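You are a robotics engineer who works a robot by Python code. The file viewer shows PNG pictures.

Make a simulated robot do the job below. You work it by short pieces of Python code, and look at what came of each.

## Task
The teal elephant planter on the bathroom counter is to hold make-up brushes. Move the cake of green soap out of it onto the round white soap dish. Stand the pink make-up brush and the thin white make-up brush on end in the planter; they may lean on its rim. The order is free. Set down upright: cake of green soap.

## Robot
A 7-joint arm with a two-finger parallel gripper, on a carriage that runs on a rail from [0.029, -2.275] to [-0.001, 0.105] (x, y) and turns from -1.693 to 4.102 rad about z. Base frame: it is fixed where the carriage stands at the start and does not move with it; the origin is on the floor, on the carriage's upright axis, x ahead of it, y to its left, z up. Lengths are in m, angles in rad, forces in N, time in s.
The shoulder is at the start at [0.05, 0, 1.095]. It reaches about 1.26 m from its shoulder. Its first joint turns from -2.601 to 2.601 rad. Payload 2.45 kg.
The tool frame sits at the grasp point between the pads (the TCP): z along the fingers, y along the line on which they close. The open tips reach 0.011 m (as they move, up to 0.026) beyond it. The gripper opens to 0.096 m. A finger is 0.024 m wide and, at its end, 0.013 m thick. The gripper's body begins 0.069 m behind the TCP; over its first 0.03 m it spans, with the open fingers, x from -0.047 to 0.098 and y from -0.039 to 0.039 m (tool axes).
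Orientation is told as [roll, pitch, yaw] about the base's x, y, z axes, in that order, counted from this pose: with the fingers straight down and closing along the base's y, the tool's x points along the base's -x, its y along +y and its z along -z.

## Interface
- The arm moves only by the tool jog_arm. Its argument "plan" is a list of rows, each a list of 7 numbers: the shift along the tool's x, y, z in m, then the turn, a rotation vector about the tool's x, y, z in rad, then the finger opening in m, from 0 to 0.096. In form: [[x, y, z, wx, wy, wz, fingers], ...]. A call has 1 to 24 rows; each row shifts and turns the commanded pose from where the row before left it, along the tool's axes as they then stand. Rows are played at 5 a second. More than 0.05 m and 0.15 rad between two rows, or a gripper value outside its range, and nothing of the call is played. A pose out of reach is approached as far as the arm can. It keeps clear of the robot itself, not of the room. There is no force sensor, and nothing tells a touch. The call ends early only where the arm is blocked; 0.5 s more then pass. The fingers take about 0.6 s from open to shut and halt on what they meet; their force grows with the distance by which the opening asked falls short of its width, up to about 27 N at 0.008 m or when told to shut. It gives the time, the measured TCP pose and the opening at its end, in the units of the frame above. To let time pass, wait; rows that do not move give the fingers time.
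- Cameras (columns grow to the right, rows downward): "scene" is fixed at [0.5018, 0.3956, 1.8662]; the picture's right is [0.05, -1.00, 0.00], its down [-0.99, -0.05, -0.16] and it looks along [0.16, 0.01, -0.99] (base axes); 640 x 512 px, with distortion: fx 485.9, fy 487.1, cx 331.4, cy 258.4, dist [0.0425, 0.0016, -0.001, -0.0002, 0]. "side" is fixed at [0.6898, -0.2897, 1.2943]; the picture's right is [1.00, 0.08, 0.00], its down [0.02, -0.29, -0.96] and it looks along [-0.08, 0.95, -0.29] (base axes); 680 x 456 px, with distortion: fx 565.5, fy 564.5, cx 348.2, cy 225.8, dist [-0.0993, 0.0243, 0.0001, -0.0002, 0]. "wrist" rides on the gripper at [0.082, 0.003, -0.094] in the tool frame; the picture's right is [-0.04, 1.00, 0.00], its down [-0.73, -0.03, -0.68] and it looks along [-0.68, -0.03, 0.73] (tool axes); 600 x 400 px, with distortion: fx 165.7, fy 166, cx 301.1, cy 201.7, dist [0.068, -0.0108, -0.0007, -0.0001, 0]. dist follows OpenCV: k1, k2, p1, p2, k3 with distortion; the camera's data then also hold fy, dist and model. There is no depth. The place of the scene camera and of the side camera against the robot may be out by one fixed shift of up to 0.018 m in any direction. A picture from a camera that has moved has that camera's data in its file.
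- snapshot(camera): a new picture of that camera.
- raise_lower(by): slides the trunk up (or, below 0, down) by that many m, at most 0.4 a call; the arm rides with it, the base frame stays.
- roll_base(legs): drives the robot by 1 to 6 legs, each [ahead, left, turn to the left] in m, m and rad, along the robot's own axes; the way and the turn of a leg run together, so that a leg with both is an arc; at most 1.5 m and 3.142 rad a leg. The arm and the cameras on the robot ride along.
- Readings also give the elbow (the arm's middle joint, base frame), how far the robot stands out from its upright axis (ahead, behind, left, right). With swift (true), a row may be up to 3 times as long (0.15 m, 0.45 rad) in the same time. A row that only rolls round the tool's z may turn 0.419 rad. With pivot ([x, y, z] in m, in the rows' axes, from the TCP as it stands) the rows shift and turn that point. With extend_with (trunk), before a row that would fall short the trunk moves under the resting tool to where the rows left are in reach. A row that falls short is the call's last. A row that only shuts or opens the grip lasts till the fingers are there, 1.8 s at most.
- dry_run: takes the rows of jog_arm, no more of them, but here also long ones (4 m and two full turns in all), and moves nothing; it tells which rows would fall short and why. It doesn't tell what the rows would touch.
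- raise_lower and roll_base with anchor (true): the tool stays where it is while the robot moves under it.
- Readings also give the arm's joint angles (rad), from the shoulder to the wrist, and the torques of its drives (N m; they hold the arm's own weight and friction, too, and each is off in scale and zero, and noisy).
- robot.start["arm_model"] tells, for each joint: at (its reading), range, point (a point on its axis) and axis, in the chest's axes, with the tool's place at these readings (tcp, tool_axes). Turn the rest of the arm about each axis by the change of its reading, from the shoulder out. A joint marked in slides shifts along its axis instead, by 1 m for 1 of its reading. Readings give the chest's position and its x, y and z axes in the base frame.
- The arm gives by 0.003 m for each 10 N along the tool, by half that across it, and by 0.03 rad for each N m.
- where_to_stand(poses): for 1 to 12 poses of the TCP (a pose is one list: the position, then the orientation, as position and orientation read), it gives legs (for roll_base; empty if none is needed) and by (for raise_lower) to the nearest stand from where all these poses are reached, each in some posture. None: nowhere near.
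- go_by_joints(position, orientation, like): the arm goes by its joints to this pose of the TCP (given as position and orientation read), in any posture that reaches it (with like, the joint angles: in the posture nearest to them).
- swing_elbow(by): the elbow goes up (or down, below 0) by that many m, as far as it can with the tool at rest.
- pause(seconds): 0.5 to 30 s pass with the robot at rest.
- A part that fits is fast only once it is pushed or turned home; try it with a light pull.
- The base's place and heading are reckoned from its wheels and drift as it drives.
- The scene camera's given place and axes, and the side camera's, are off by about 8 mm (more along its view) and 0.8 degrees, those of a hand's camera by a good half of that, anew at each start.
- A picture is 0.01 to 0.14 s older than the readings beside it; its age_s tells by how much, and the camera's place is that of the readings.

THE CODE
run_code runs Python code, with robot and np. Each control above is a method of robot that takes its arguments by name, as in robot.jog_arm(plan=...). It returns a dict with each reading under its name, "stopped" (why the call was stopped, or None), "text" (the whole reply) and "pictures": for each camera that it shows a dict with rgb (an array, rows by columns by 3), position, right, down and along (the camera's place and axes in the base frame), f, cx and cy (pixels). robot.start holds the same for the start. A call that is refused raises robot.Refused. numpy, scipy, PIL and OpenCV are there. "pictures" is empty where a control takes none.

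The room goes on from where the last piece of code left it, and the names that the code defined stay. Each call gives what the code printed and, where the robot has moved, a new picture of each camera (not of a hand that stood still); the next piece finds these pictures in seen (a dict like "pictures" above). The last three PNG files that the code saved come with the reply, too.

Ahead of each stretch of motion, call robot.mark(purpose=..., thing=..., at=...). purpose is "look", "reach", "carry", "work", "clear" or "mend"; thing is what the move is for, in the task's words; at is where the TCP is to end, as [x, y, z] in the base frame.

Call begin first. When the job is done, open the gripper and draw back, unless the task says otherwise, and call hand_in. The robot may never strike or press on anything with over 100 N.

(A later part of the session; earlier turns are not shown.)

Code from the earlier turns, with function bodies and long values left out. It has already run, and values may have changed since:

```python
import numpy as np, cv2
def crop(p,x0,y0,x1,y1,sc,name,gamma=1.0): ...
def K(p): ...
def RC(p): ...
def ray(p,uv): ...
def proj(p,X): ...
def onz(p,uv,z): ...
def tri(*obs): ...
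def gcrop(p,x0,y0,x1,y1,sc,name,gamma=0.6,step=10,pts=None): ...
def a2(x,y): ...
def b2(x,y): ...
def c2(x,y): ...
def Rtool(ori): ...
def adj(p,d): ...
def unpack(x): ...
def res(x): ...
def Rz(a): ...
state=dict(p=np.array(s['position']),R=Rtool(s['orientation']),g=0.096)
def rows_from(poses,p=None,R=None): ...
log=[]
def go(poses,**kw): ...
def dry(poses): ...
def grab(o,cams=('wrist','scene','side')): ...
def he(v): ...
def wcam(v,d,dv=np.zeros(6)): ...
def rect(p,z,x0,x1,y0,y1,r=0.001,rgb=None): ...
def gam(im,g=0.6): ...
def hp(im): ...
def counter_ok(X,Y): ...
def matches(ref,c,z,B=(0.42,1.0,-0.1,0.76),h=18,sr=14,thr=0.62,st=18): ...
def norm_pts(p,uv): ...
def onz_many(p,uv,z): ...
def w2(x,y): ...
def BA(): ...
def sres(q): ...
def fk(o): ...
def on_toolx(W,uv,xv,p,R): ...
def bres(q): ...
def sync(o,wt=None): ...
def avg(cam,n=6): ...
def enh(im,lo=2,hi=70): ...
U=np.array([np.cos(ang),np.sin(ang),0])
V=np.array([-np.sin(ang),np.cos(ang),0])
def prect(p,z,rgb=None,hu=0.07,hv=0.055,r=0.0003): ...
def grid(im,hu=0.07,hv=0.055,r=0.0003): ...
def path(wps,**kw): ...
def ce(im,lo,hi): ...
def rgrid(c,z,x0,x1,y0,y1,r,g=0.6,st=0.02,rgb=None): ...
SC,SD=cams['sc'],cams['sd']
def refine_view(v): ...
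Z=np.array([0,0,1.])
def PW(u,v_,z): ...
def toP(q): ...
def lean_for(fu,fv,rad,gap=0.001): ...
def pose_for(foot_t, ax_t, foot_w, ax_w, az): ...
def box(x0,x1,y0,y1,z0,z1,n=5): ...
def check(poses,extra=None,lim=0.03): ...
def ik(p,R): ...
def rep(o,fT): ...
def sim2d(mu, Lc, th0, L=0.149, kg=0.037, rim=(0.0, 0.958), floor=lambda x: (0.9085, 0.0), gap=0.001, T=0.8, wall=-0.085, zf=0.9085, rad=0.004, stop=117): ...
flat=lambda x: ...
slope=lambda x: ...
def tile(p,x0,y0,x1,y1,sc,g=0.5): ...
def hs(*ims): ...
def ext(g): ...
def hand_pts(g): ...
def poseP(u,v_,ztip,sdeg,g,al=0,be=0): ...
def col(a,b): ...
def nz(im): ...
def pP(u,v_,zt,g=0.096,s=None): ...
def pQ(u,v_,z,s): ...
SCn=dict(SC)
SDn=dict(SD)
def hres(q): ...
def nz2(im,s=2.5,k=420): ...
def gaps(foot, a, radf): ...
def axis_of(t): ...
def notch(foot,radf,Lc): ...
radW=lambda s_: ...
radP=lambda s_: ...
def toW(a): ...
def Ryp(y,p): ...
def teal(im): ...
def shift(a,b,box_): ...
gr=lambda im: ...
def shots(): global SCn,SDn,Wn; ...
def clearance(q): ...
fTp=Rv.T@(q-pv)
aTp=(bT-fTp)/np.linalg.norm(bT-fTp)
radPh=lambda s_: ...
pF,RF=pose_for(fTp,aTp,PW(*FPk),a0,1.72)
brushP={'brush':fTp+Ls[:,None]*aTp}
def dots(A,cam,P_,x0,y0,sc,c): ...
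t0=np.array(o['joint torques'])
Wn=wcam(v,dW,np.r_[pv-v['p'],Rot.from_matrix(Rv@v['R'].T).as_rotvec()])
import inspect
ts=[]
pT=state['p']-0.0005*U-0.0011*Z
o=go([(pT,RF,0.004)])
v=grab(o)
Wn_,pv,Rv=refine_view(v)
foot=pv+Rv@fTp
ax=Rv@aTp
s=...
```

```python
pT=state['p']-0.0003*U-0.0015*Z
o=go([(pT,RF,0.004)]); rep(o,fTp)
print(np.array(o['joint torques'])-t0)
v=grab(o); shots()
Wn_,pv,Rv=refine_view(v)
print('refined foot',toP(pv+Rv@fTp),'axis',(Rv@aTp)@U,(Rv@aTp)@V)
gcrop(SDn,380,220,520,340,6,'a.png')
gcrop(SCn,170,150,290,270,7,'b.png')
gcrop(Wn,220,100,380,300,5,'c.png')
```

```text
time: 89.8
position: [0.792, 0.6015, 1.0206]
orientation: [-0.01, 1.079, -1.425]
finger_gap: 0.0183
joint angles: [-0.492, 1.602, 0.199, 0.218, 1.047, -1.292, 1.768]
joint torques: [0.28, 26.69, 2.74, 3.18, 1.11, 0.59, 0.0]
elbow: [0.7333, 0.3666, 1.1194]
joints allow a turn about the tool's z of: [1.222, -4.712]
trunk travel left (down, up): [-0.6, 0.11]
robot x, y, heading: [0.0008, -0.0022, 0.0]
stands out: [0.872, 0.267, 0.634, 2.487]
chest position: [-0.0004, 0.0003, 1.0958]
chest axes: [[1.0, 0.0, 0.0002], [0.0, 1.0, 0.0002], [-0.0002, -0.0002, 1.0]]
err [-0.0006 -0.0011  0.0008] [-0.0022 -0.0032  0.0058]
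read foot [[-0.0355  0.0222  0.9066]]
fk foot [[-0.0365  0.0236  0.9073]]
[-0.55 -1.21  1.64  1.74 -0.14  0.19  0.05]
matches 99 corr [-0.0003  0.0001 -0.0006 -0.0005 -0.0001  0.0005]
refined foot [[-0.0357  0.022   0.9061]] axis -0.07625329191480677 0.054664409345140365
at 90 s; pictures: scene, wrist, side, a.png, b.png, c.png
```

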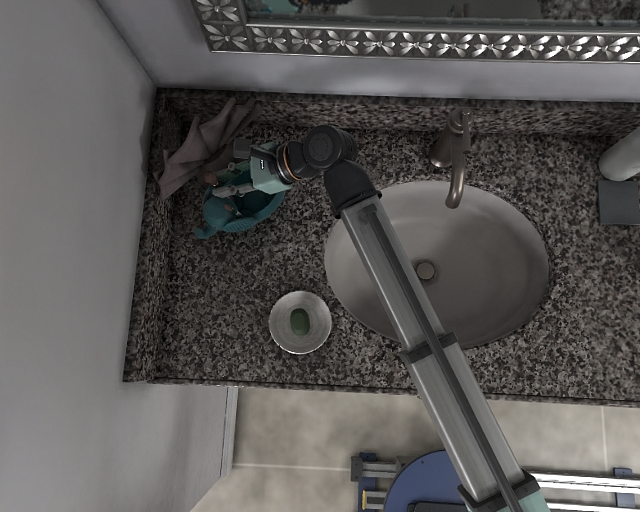

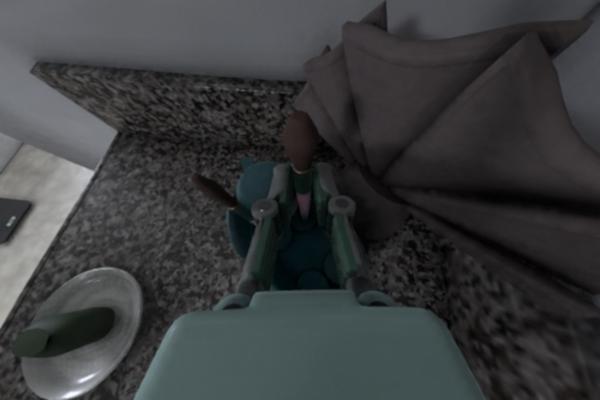

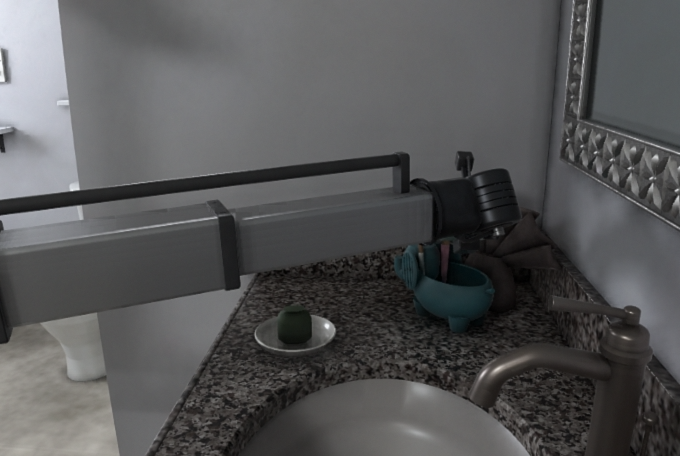

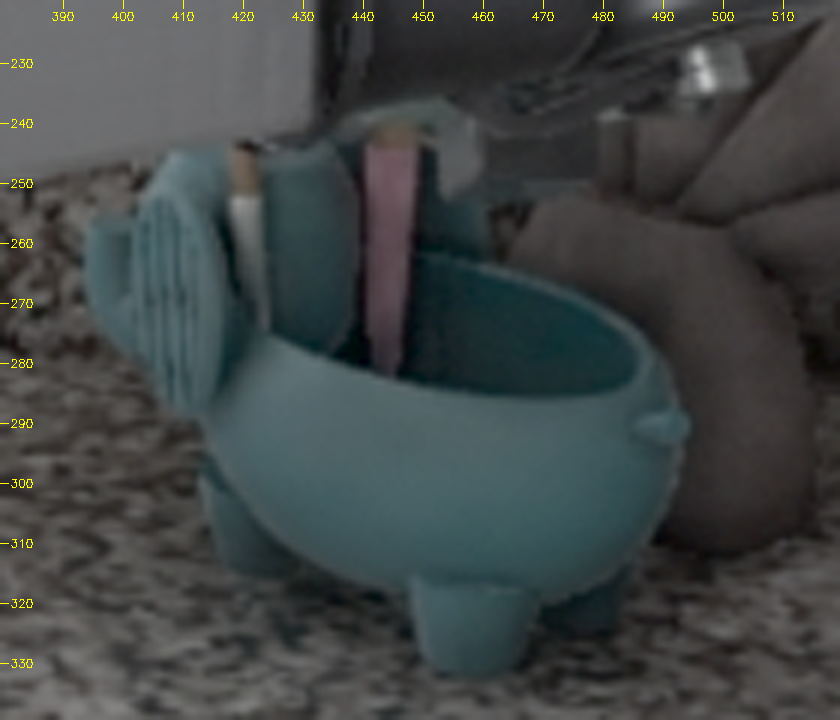

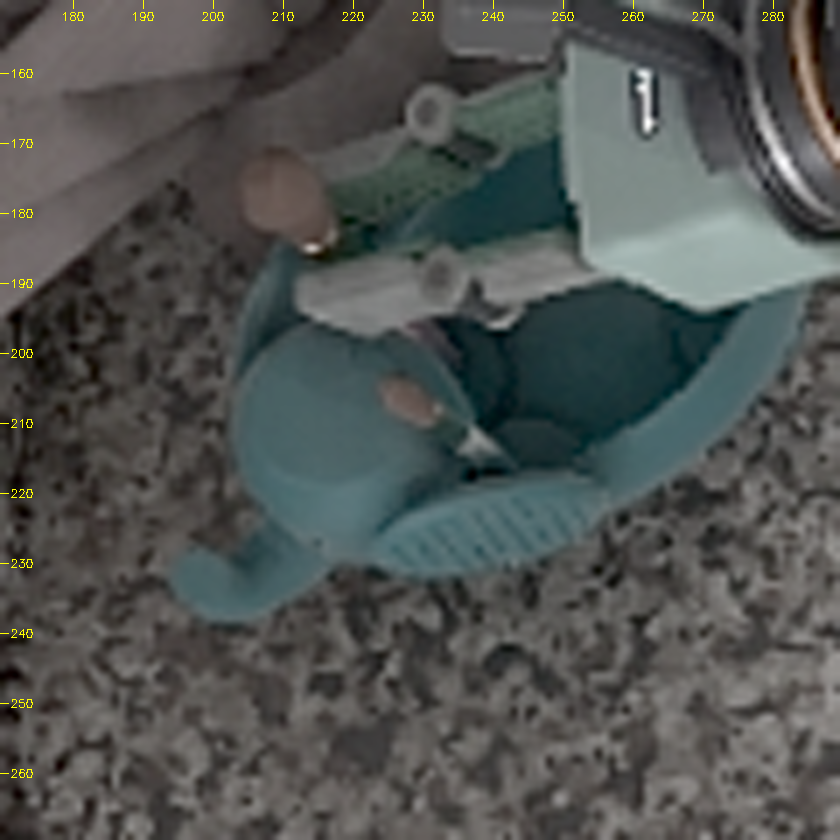

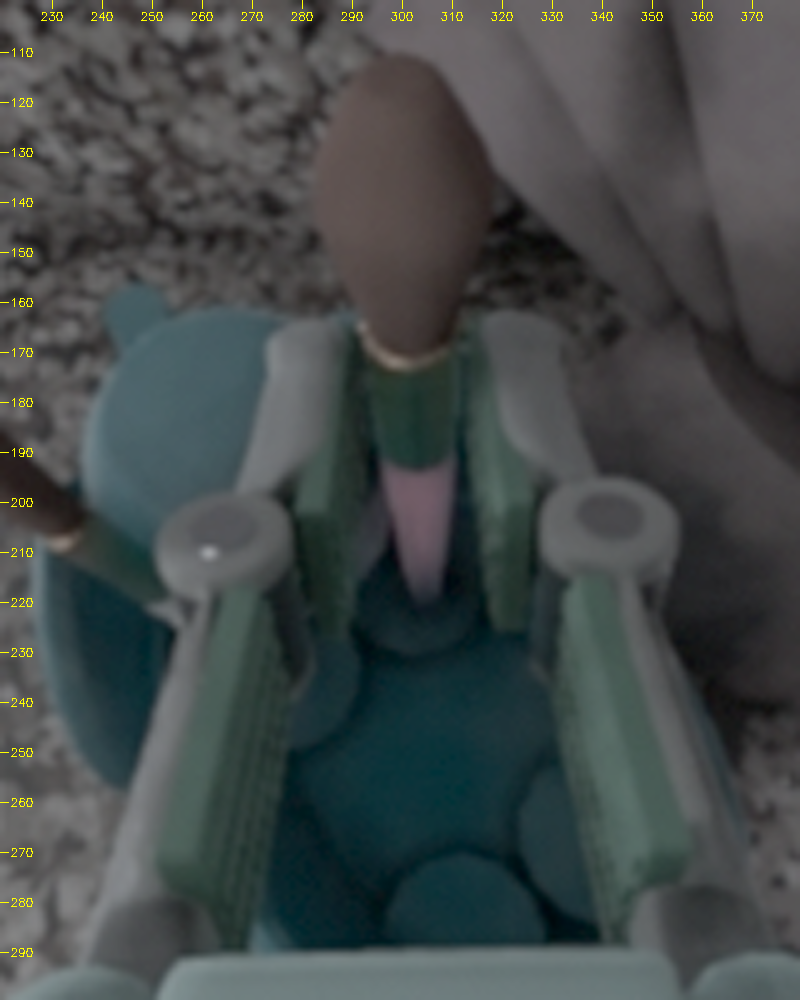

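```python
aP=axis_of([-0.076,0.054])
for ft_ in ([-0.0357,0.022,0.907],[-0.0357,0.021,0.907],[-0.037,0.0215,0.907],[-0.038,0.0225,0.907]):
    ft_=np.array(ft_)
    print('gaps now',np.round(gaps(ft_,aP,radPh)[:2],4))
    notch(ft_,radPh,0.10)
print('white'); notch(np.array([-0.040,-0.023,0.909]),radW,0.09)
# triangulate the pink brush against the planter in the fixed cameras
for s in (0.02,0.05,0.09,0.14): print(s,np.round(proj(SD,pv+Rv@(fTp+s*aTp)),1))
im=SDn['rgb'].astype(float)
for y in (248,255,262,270,278):
    r=(im[y,432:456,0]-im[y,432:456,1]); m=np.clip(r-r[[0,1,2,3,-1,-2]].mean(),0,None); print(y,432+(m*np.arange(24)).sum()/m.sum(), np.round(r).astype(int))
```

```text
gaps now [0.0017 0.0016]
foot [-0.0357  0.022   0.907 ] tilt [-0.1198  0.0644] deg 7.7 N rim/head [0.25   0.1067] mu needed 0.26
gaps now [0.0025 0.0009]
foot [-0.0357  0.021   0.907 ] tilt [-0.1211  0.0828] deg 8.3 N rim/head [0.2759 0.0895] mu needed 0.29
gaps now [0.0014 0.0002]
foot [-0.037   0.0215  0.907 ] tilt [-0.0974  0.0724] deg 6.9 N rim/head [0.2316 0.068 ] mu needed 0.24
gaps now [0.     0.0001]
foot [-0.038   0.0225  0.907 ] tilt [-0.0783  0.0529] deg 5.4 N rim/head [0.18   0.0603] mu needed 0.18
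white
foot [-0.04  -0.023  0.909] tilt [-0.1198 -0.0576] deg 7.6 N rim/head [0.2321 0.0968] mu needed 0.24
0.02 [[444.1 282.2]]
0.05 [[444.7 265.5]]
0.09 [[445.5 242.8]]
0.14 [[446.4 214. ]]
248 444.64255319148936 [-9 -8 -7 -4 -2 -1 -2 -1  5 12 17 19 19 19 19 17 14  6  0 -3 -4 -3 -2 -2]
255 444.2685950413223 [-11 -10  -9  -7  -6  -3  -1   1   4   8  12  14  16  17  15  13   8   2  -2  -4  -6  -6  -7  -8]
262 444.2854914196568 [-11 -11 -11 -10  -8  -6  -4  -1   2   6  10  13  13  13  12   8   4  -1  -5  -7  -8  -8  -9  -7]
270 444.52852348993287 [-12 -11 -12 -11  -9  -7  -5  -1   2   6   9  12  12  10   9   4  -1  -3  -5  -6  -6  -6  -6  -7]
278 444.1336032388664 [-11 -10  -8  -6  -4  -2  -2  -1  -1   0   2   3   4   4   3  -1  -2  -4  -4  -4  -4  -5  -5  -5]
at 90 s; pictures: none, as the robot has not moved
```

```python
s0=SDn['rgb'].copy(); c0=SCn['rgb'].copy()
pT=state['p']-0.0018*U+0.0003*V+0.0003*Z
robot.mark(purpose='carry',thing='pink make-up brush',at=[float(x) for x in pT])
o=go([(pT,RF,0.004)]); rep(o,fTp)
print(np.array(o['joint torques'])-t0)
v=grab(o); shots()
Wn_,pv,Rv=refine_view(v)
print('refined foot',toP(pv+Rv@fTp),'axis',(Rv@aTp)@U,(Rv@aTp)@V)
try:
    print('planter shift side',shift(gr(s0),gr(SDn['rgb']),(410,285,495,335)) if callable(gr) else None)
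    print('planter shift scene',shift(gr(c0),gr(SCn['rgb']),(192,210,260,240)))
except Exception as e: print(e)
gcrop(SDn,380,220,520,340,6,'a.png')
gcrop(SCn,170,150,290,270,7,'b.png')
gcrop(Wn,220,100,380,300,5,'c.png')
```

```text
time: 90.1
position: [0.792, 0.6017, 1.0206]
orientation: [-0.008, 1.078, -1.427]
finger_gap: 0.0183
joint angles: [-0.492, 1.602, 0.199, 0.218, 1.045, -1.292, 1.77]
joint torques: [-1.25, 26.57, 2.09, 2.24, 0.94, 0.53, -0.06]
elbow: [0.7333, 0.3666, 1.1194]
joints allow a turn about the tool's z of: [1.222, -4.712]
trunk travel left (down, up): [-0.6, 0.11]
robot x, y, heading: [0.0008, -0.0022, 0.0]
stands out: [0.871, 0.267, 0.634, 2.487]
chest position: [-0.0004, 0.0002, 1.0958]
chest axes: [[1.0, -0.0001, 0.0002], [0.0001, 1.0, 0.0003], [-0.0002, -0.0003, 1.0]]
err [ 0.0004 -0.0025  0.0005] [-0.0031 -0.0043  0.0021]
read foot [[-0.0355  0.0224  0.9066]]
fk foot [[-0.036   0.0233  0.907 ]]
[-2.08 -1.33  0.99  0.8  -0.31  0.13 -0.01]
matches 99 corr [-0.0003  0.     -0.0002  0.0001  0.0009  0.0041]
refined foot [[-0.0358  0.0221  0.9064]] axis -0.07652353968434111 0.05479909505412062
planter shift side [ 0.02 -0.08]
planter shift scene [-0.06 -0.01]
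at 90 s; pictures: scene, wrist, side, a.png, b.png, c.png
```

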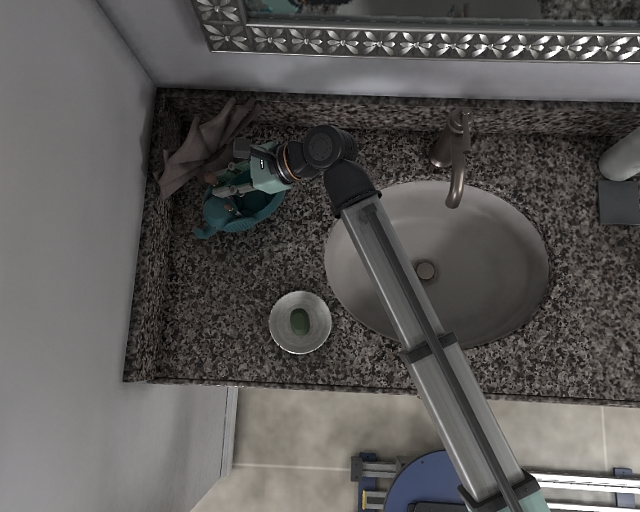

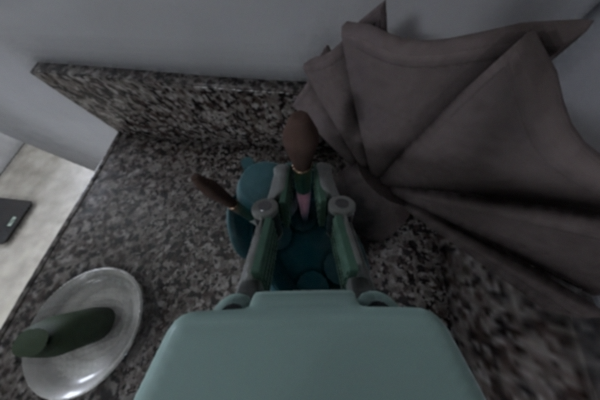

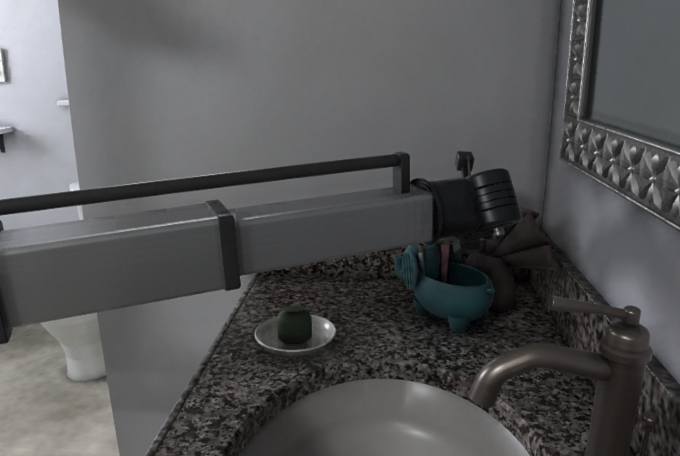

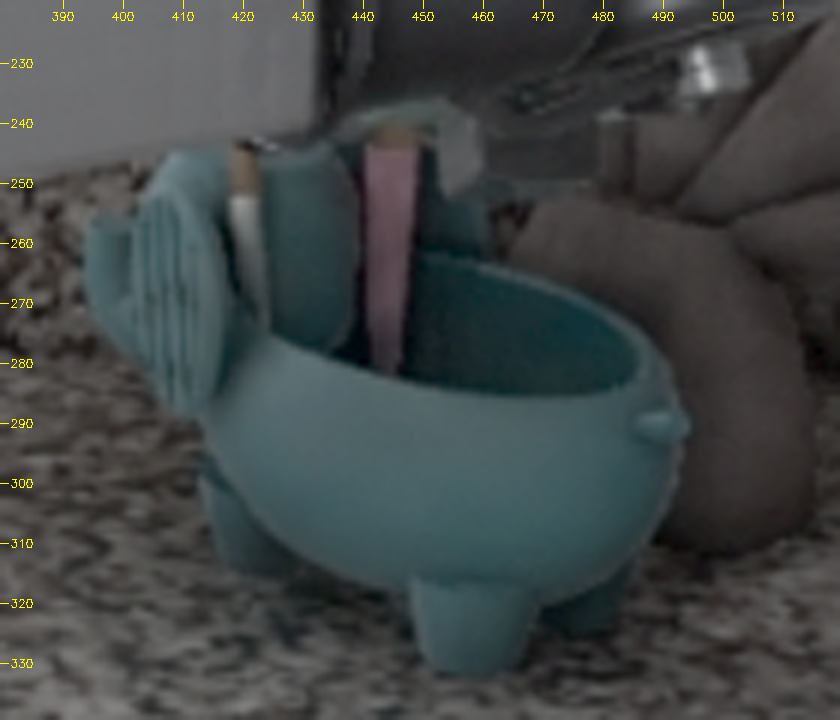

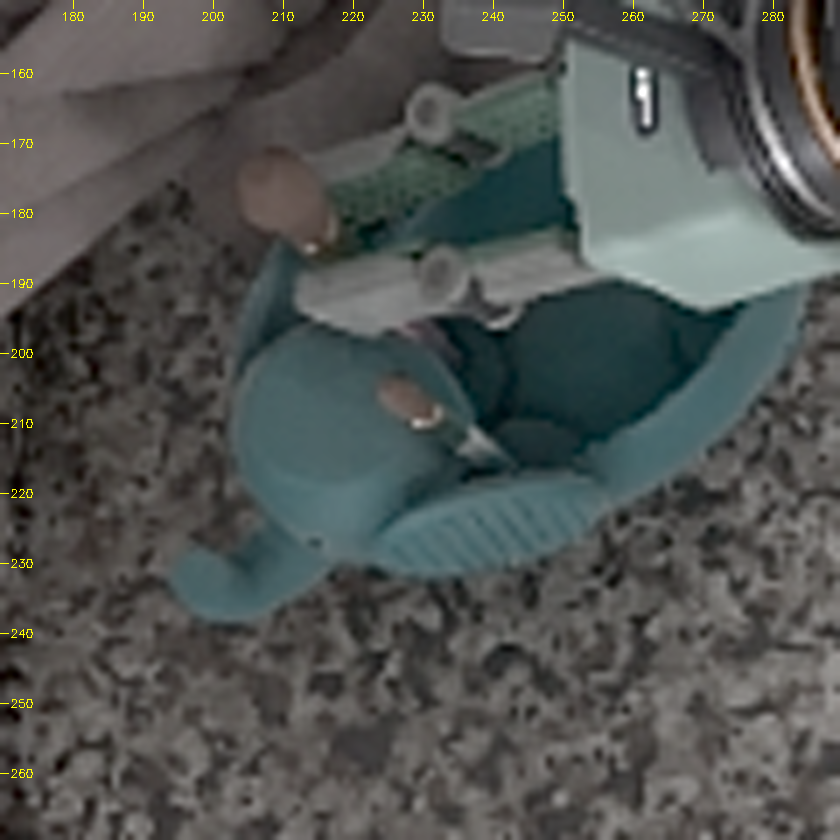

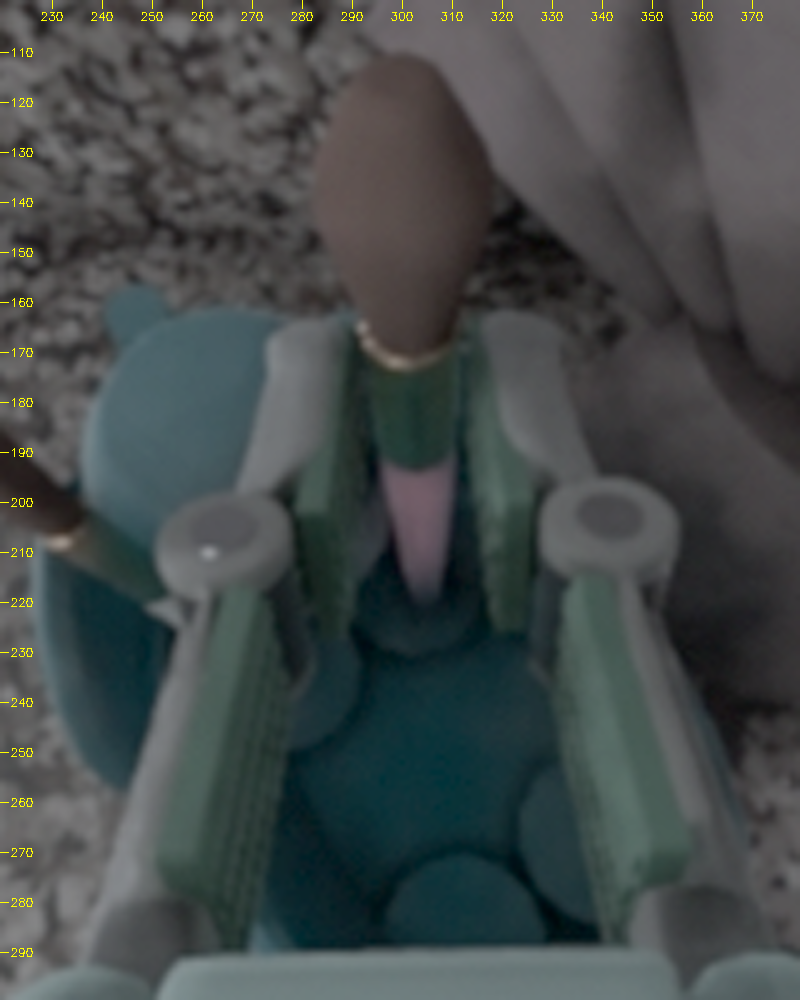

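```python
print(type(log),len(log))
for L in log[-40:]:
    try:
        oo=L if isinstance(L,dict) else L[-1]
        print(oo['time'],oo['position'],oo['joint angles'][:4],oo['joint torques'])
    except Exception as e: print(type(L),e); break
am=robot.start['arm_model']; print(am)
```

```text
<class 'list'> 0
{'at': [-0.28693, 1.91637, 0.19809, 0.26145, 0.0, -1.91637, 0.28711], 'range': [[-2.56563, 2.56563], [0.66323, 2.40855], [0.0, 0.29671], [0.0, 0.29671], [-2.86234, 2.86234], [-2.00713, 2.00713], [-3.00197, 3.00197]], 'point': [[0.05, 0.0, -0.13], [0.05, 0.0, 0.0], [0.5356, 0.1433, 0.1823], [0.7896, 0.2183, 0.2777], [0.7896, 0.2183, 0.2777], [0.8798, 0.2449, 0.3115], [0.8798, 0.2449, 0.2465]], 'axis': [[0.0, 0.0, -1.0], [0.2831, -0.9591, 0.0], [0.9024, 0.2663, 0.3388], [0.9024, 0.2663, 0.3388], [0.9024, 0.2663, 0.3388], [0.2831, -0.9591, 0.0], [0.0, 0.0, -1.0]], 'slides': [False, False, True, True, False, False, False], 'tcp': [0.8798, 0.2449, 0.0949], 'tool_axes': [[-1.0, 0.0001, 0.0], [0.0001, 1.0, 0.0], [0.0, 0.0, -1.0]]}
at 90 s; pictures: none, as the robot has not moved
```

```python
o=robot.pause(seconds=0.5); print(o['text']); rep(o,fTp)
print(np.array(o['position'])-state['p'], np.array(o['joint torques'])-t0)
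v=grab(o); shots()
Wn_,pv,Rv=refine_view(v)
print('refined foot',toP(pv+Rv@fTp),'axis',(Rv@aTp)@U,(Rv@aTp)@V)
print('planter shift side',shift(gr(s0),gr(SDn['rgb']),(410,285,495,335)))
print('planter shift scene',shift(gr(c0),gr(SCn['rgb']),(192,210,260,240)))
print('hand shift scene',shift(gr(c0),gr(SCn['rgb']),(215,160,275,195)))
print('brush shift side',shift(gr(s0),gr(SDn['rgb']),(440,238,452,275)))
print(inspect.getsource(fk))
```

```text
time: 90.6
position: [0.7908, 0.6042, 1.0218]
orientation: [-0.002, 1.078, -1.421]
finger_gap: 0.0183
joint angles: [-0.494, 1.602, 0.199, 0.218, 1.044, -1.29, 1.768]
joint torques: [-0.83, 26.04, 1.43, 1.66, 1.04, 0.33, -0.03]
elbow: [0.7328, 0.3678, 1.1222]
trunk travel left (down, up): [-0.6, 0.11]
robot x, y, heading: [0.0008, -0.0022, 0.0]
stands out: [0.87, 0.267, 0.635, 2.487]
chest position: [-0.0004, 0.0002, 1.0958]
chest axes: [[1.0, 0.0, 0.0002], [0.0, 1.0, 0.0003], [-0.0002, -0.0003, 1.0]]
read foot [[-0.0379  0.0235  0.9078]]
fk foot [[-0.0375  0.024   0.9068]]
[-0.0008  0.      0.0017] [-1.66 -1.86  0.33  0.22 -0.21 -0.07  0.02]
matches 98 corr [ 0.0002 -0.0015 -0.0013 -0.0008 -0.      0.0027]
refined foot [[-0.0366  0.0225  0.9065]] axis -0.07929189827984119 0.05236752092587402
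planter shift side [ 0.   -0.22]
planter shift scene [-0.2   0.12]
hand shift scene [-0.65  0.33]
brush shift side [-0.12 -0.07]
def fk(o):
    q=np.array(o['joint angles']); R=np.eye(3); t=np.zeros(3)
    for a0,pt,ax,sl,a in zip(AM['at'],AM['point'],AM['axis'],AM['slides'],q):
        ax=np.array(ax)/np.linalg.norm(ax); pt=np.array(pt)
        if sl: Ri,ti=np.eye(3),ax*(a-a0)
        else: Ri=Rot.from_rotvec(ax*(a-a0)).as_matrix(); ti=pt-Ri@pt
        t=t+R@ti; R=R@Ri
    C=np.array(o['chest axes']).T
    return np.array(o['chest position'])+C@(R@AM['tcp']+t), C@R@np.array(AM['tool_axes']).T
at 91 s; pictures: scene, wrist, side
```

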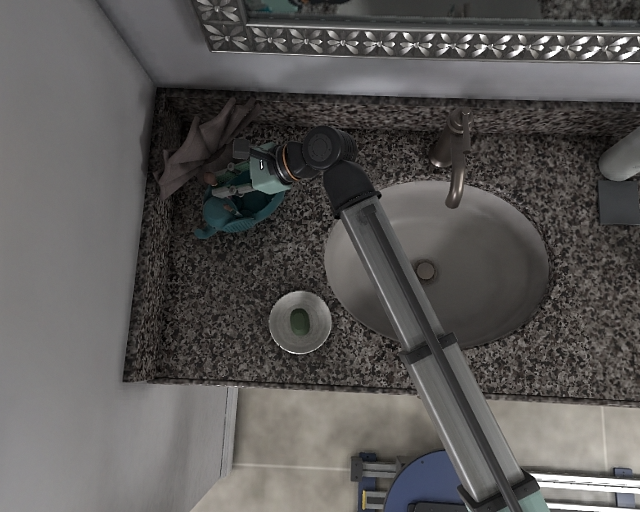

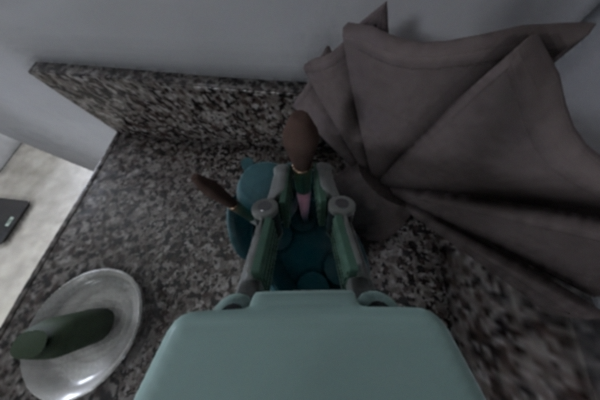

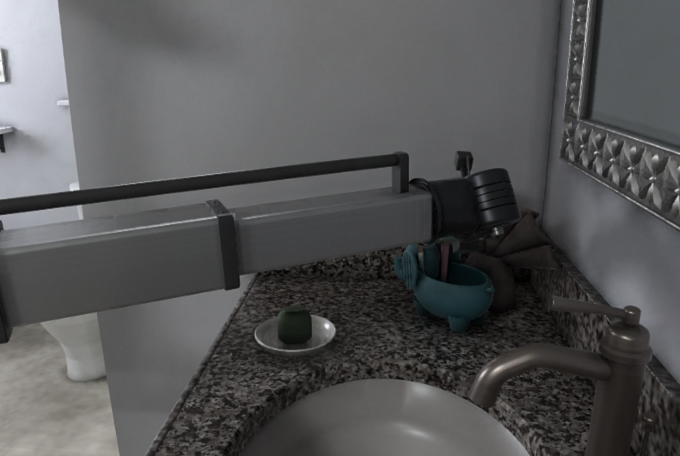

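```python
for nm,bx in dict(planter=(410,285,495,335),head=(392,245,415,290),tail=(470,270,498,300),bg1=(340,290,400,350),bg2=(420,340,480,352),bg3=(505,310,550,345)).items(): print('side',nm,shift(gr(s0),gr(SDn['rgb']),bx))
for nm,bx in dict(planter=(192,212,260,240),trunk=(192,222,215,240),rear=(258,200,285,222),white=(222,200,242,216),bg1=(180,245,260,290),bg2=(290,190,320,240)).items(): print('scene',nm,shift(gr(c0),gr(SCn['rgb']),bx))
gcrop(SDn,380,220,520,340,6,'a.png')
gcrop(SCn,170,150,290,270,7,'b.png')
gcrop(Wn,220,100,380,300,5,'c.png')
```

```text
side planter [ 0.   -0.22]
side head [ 0.06 -0.16]
side tail [-0.31 -0.73]
side bg1 [0. 0.]
side bg2 [-0.01 -0.  ]
side bg3 [-0.01 -0.  ]
scene planter [-0.17  0.1 ]
scene trunk [-0.1  0.1]
scene rear [-0.09 -0.08]
scene white [-0.46  0.21]
scene bg1 [ 0. -0.]
scene bg2 [-0.  0.]
at 91 s; pictures: a.png, b.png, c.png
```

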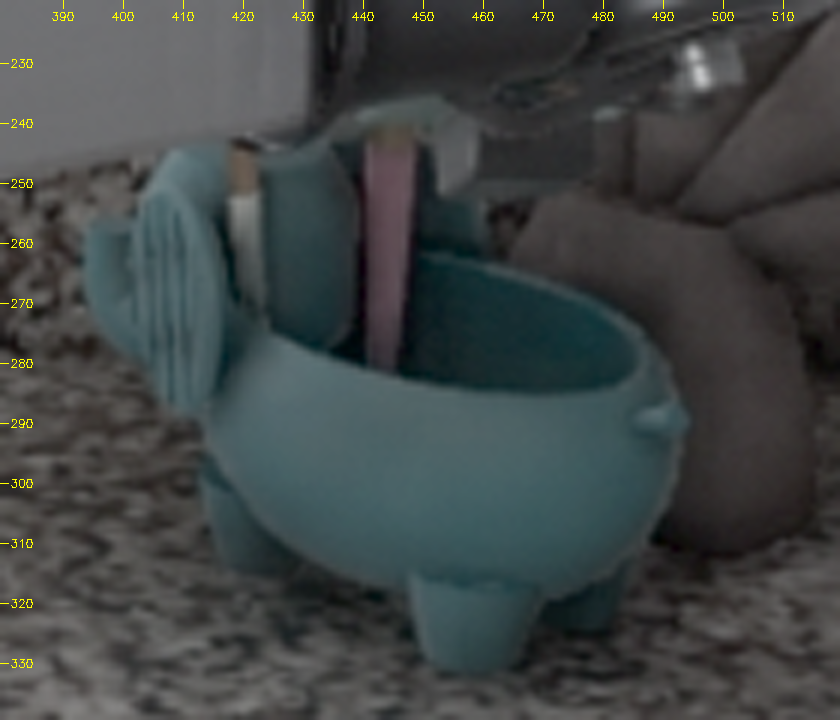

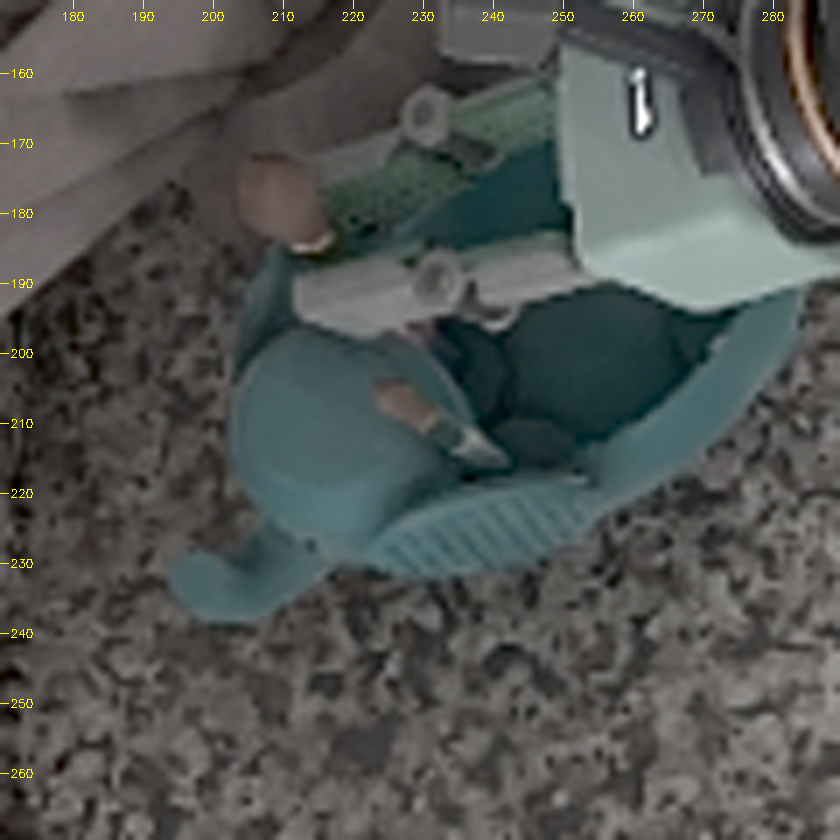

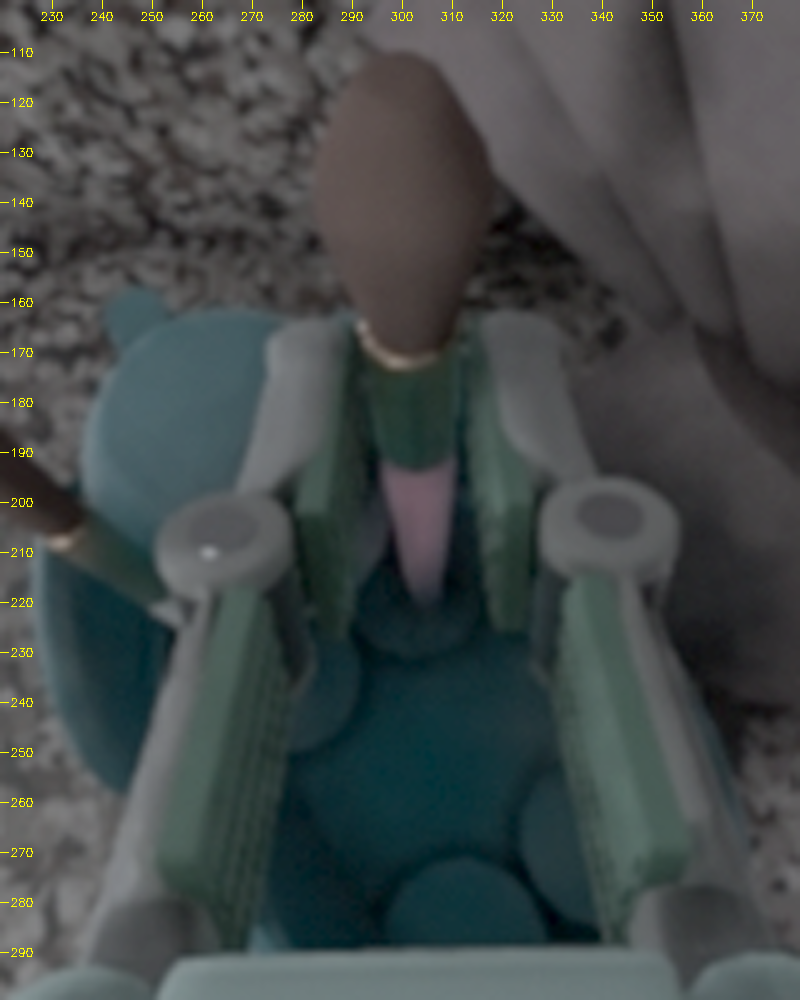

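```python
pT=state['p']+0.0016*U-0.0002*V+0.0002*Z
robot.mark(purpose='mend',thing='pink make-up brush',at=[float(x) for x in pT])
p0=state['p'].copy()
o=go([((p0+pT)/2,RF,0.004),(pT,RF,0.004),(pT,RF,0.004),(pT,RF,0.004),(pT,RF,0.004)]); rep(o,fTp)
print(np.array(o['joint torques'])-t0)
v=grab(o); shots()
Wn_,pv,Rv=refine_view(v)
print('refined foot',toP(pv+Rv@fTp),'axis',(Rv@aTp)@U,(Rv@aTp)@V)
def shifts():
    for nm,bx in dict(planter=(410,285,495,335),head=(392,245,415,290),tail=(470,270,498,300),white=(415,243,428,272),pink=(439,239,452,275)).items():
        try: print('side',nm,shift(gr(s0),gr(SDn['rgb']),bx))
        except Exception as e: print('side',nm,'?')
    for nm,bx in dict(planter=(192,212,260,240),rear=(258,200,285,222),white=(222,200,242,216),pink=(201,169,219,186),hand=(225,160,275,195)).items():
        try: print('scene',nm,shift(gr(c0),gr(SCn['rgb']),bx))
        except Exception as e: print('scene',nm,'?')
shifts()
gcrop(SDn,380,220,520,340,6,'a.png')
gcrop(SCn,170,150,290,270,7,'b.png')
gcrop(Wn,220,100,380,300,5,'c.png')
```

```text
time: 91.7
position: [0.7911, 0.6021, 1.0207]
orientation: [-0.009, 1.082, -1.425]
finger_gap: 0.0183
joint angles: [-0.492, 1.602, 0.199, 0.218, 1.051, -1.292, 1.766]
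joint torques: [1.21, 25.87, 1.74, 1.97, 0.69, 0.4, -0.03]
elbow: [0.7314, 0.3666, 1.1192]
joints allow a turn about the tool's z of: [1.222, -4.712]
trunk travel left (down, up): [-0.6, 0.11]
robot x, y, heading: [0.0008, -0.0022, 0.0]
stands out: [0.872, 0.267, 0.634, 2.487]
chest position: [-0.0004, 0.0004, 1.0958]
chest axes: [[1.0, 0.0001, 0.0002], [-0.0001, 1.0, 0.0001], [-0.0002, -0.0001, 1.0]]
err [-0.0015 -0.0007  0.0004] [ 0.0008 -0.0033  0.005 ]
read foot [[-0.0368  0.0222  0.9068]]
fk foot [[-0.0374  0.024   0.908 ]]
[ 0.38 -2.03  0.64  0.53 -0.56  0.    0.02]
matches 99 corr [ 0.0004 -0.0002 -0.0005 -0.0001  0.0002  0.002 ]
refined foot [[-0.0363  0.0223  0.9063]] axis -0.07354306146670188 0.052520408115503195
side planter [0.02 0.  ]
side head [-0.03  0.14]
side tail [0.11 0.06]
side white [-0.03  0.49]
side pink [0.   0.27]
scene planter [0.02 0.02]
scene rear [-0.01  0.01]
scene white [0.11 0.08]
scene pink [-0.18 -0.18]
scene hand [ 0.15 -0.08]
at 92 s; pictures: scene, wrist, side, a.png, b.png, c.png
```

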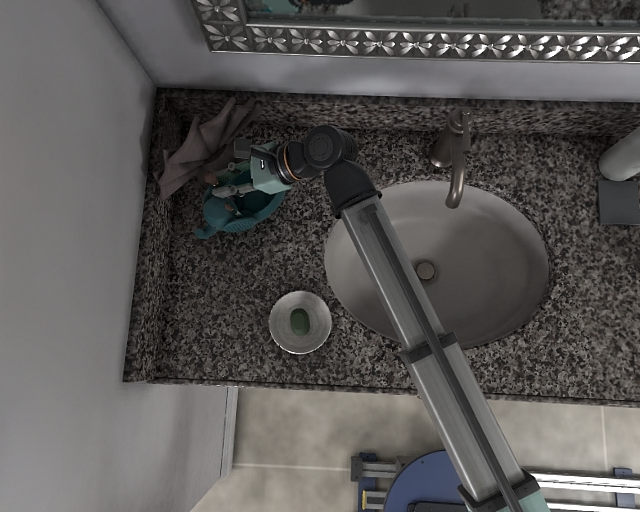

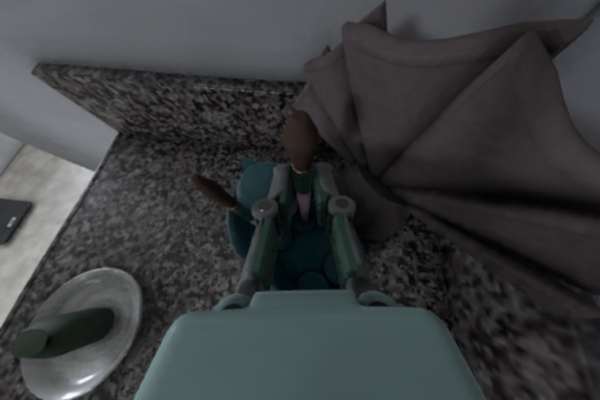

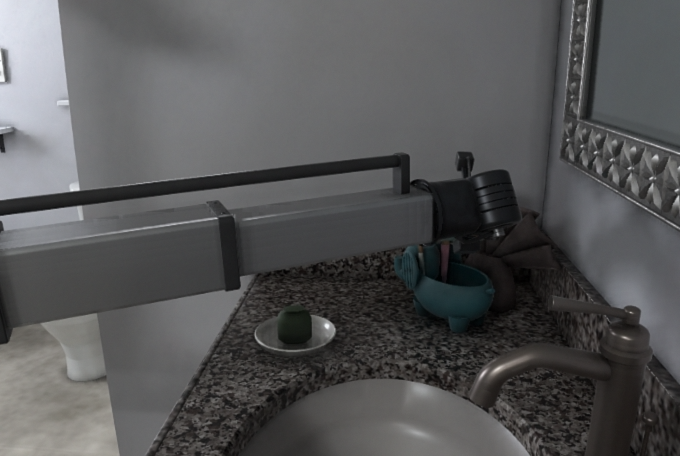

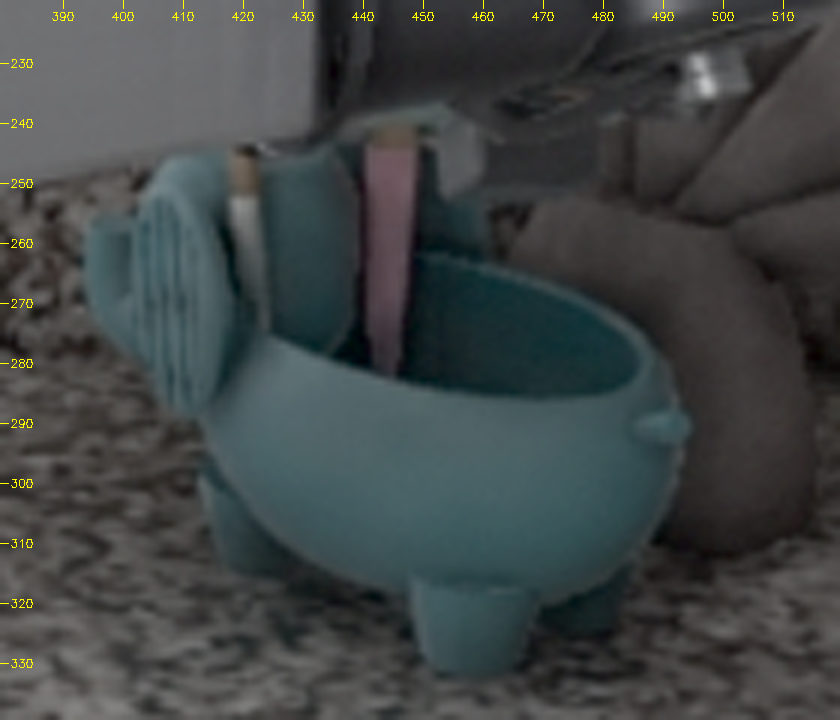

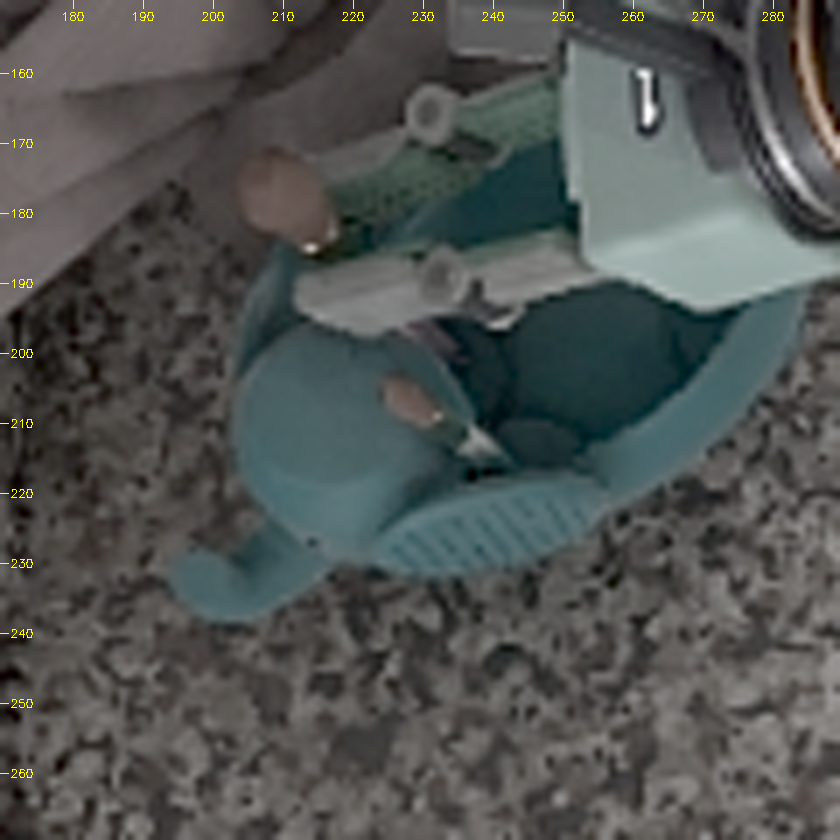

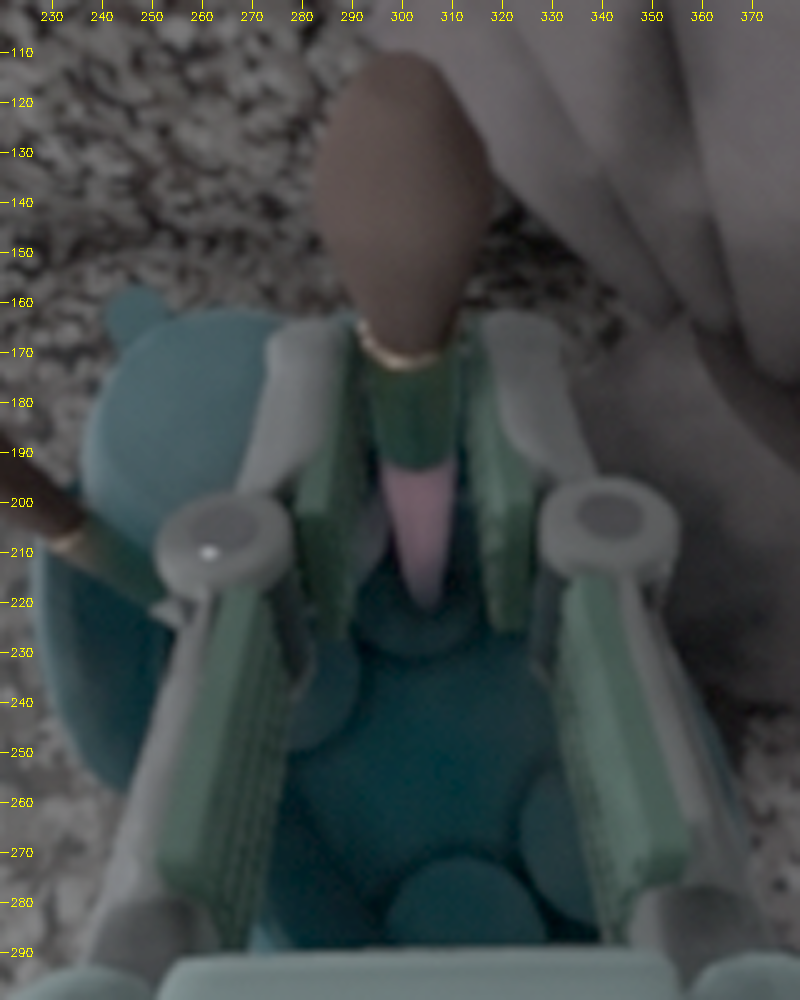

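```python
robot.mark(purpose='clear',thing='pink make-up brush',at=[float(x) for x in state['p']])
p0=state['p'].copy()
o=go([(p0,RF,0.017),(p0,RF,0.022),(p0,RF,0.030),(p0,RF,0.030)])
v=grab(o); shots(); shifts()
gcrop(SDn,380,220,520,340,6,'a.png')
gcrop(SCn,170,150,290,270,7,'b.png')
gcrop(Wn,220,100,380,300,5,'c.png')
```

```text
time: 92.7
position: [0.7915, 0.6019, 1.0202]
orientation: [-0.012, 1.083, -1.435]
finger_gap: 0.03
joint angles: [-0.492, 1.6, 0.197, 0.216, 1.051, -1.286, 1.77]
joint torques: [0.57, 28.7, 0.69, 1.06, 1.21, 0.43, 0.02]
elbow: [0.7322, 0.367, 1.1191]
joints allow a turn about the tool's z of: [1.222, -4.712]
trunk travel left (down, up): [-0.6, 0.11]
robot x, y, heading: [0.0008, -0.0022, 0.0]
stands out: [0.871, 0.267, 0.635, 2.487]
chest position: [-0.0002, 0.0005, 1.0958]
chest axes: [[1.0, 0.0, 0.0], [0.0, 1.0, 0.0], [0.0, 0.0, 1.0]]
err [-0.0011 -0.0009 -0.0001] [ 0.0016 -0.0017 -0.0024]
side planter [0.   0.01]
side head [-0.01  0.16]
side tail [0.09 0.06]
side white [-0.02  0.71]
side pink [-0.59  0.82]
scene planter [0.01 0.02]
scene rear [-0.01  0.  ]
scene white [0.25 0.28]
scene pink [-1.38  1.04]
scene hand [0.49 0.62]
at 93 s; pictures: scene, wrist, side, a.png, b.png, c.png
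```

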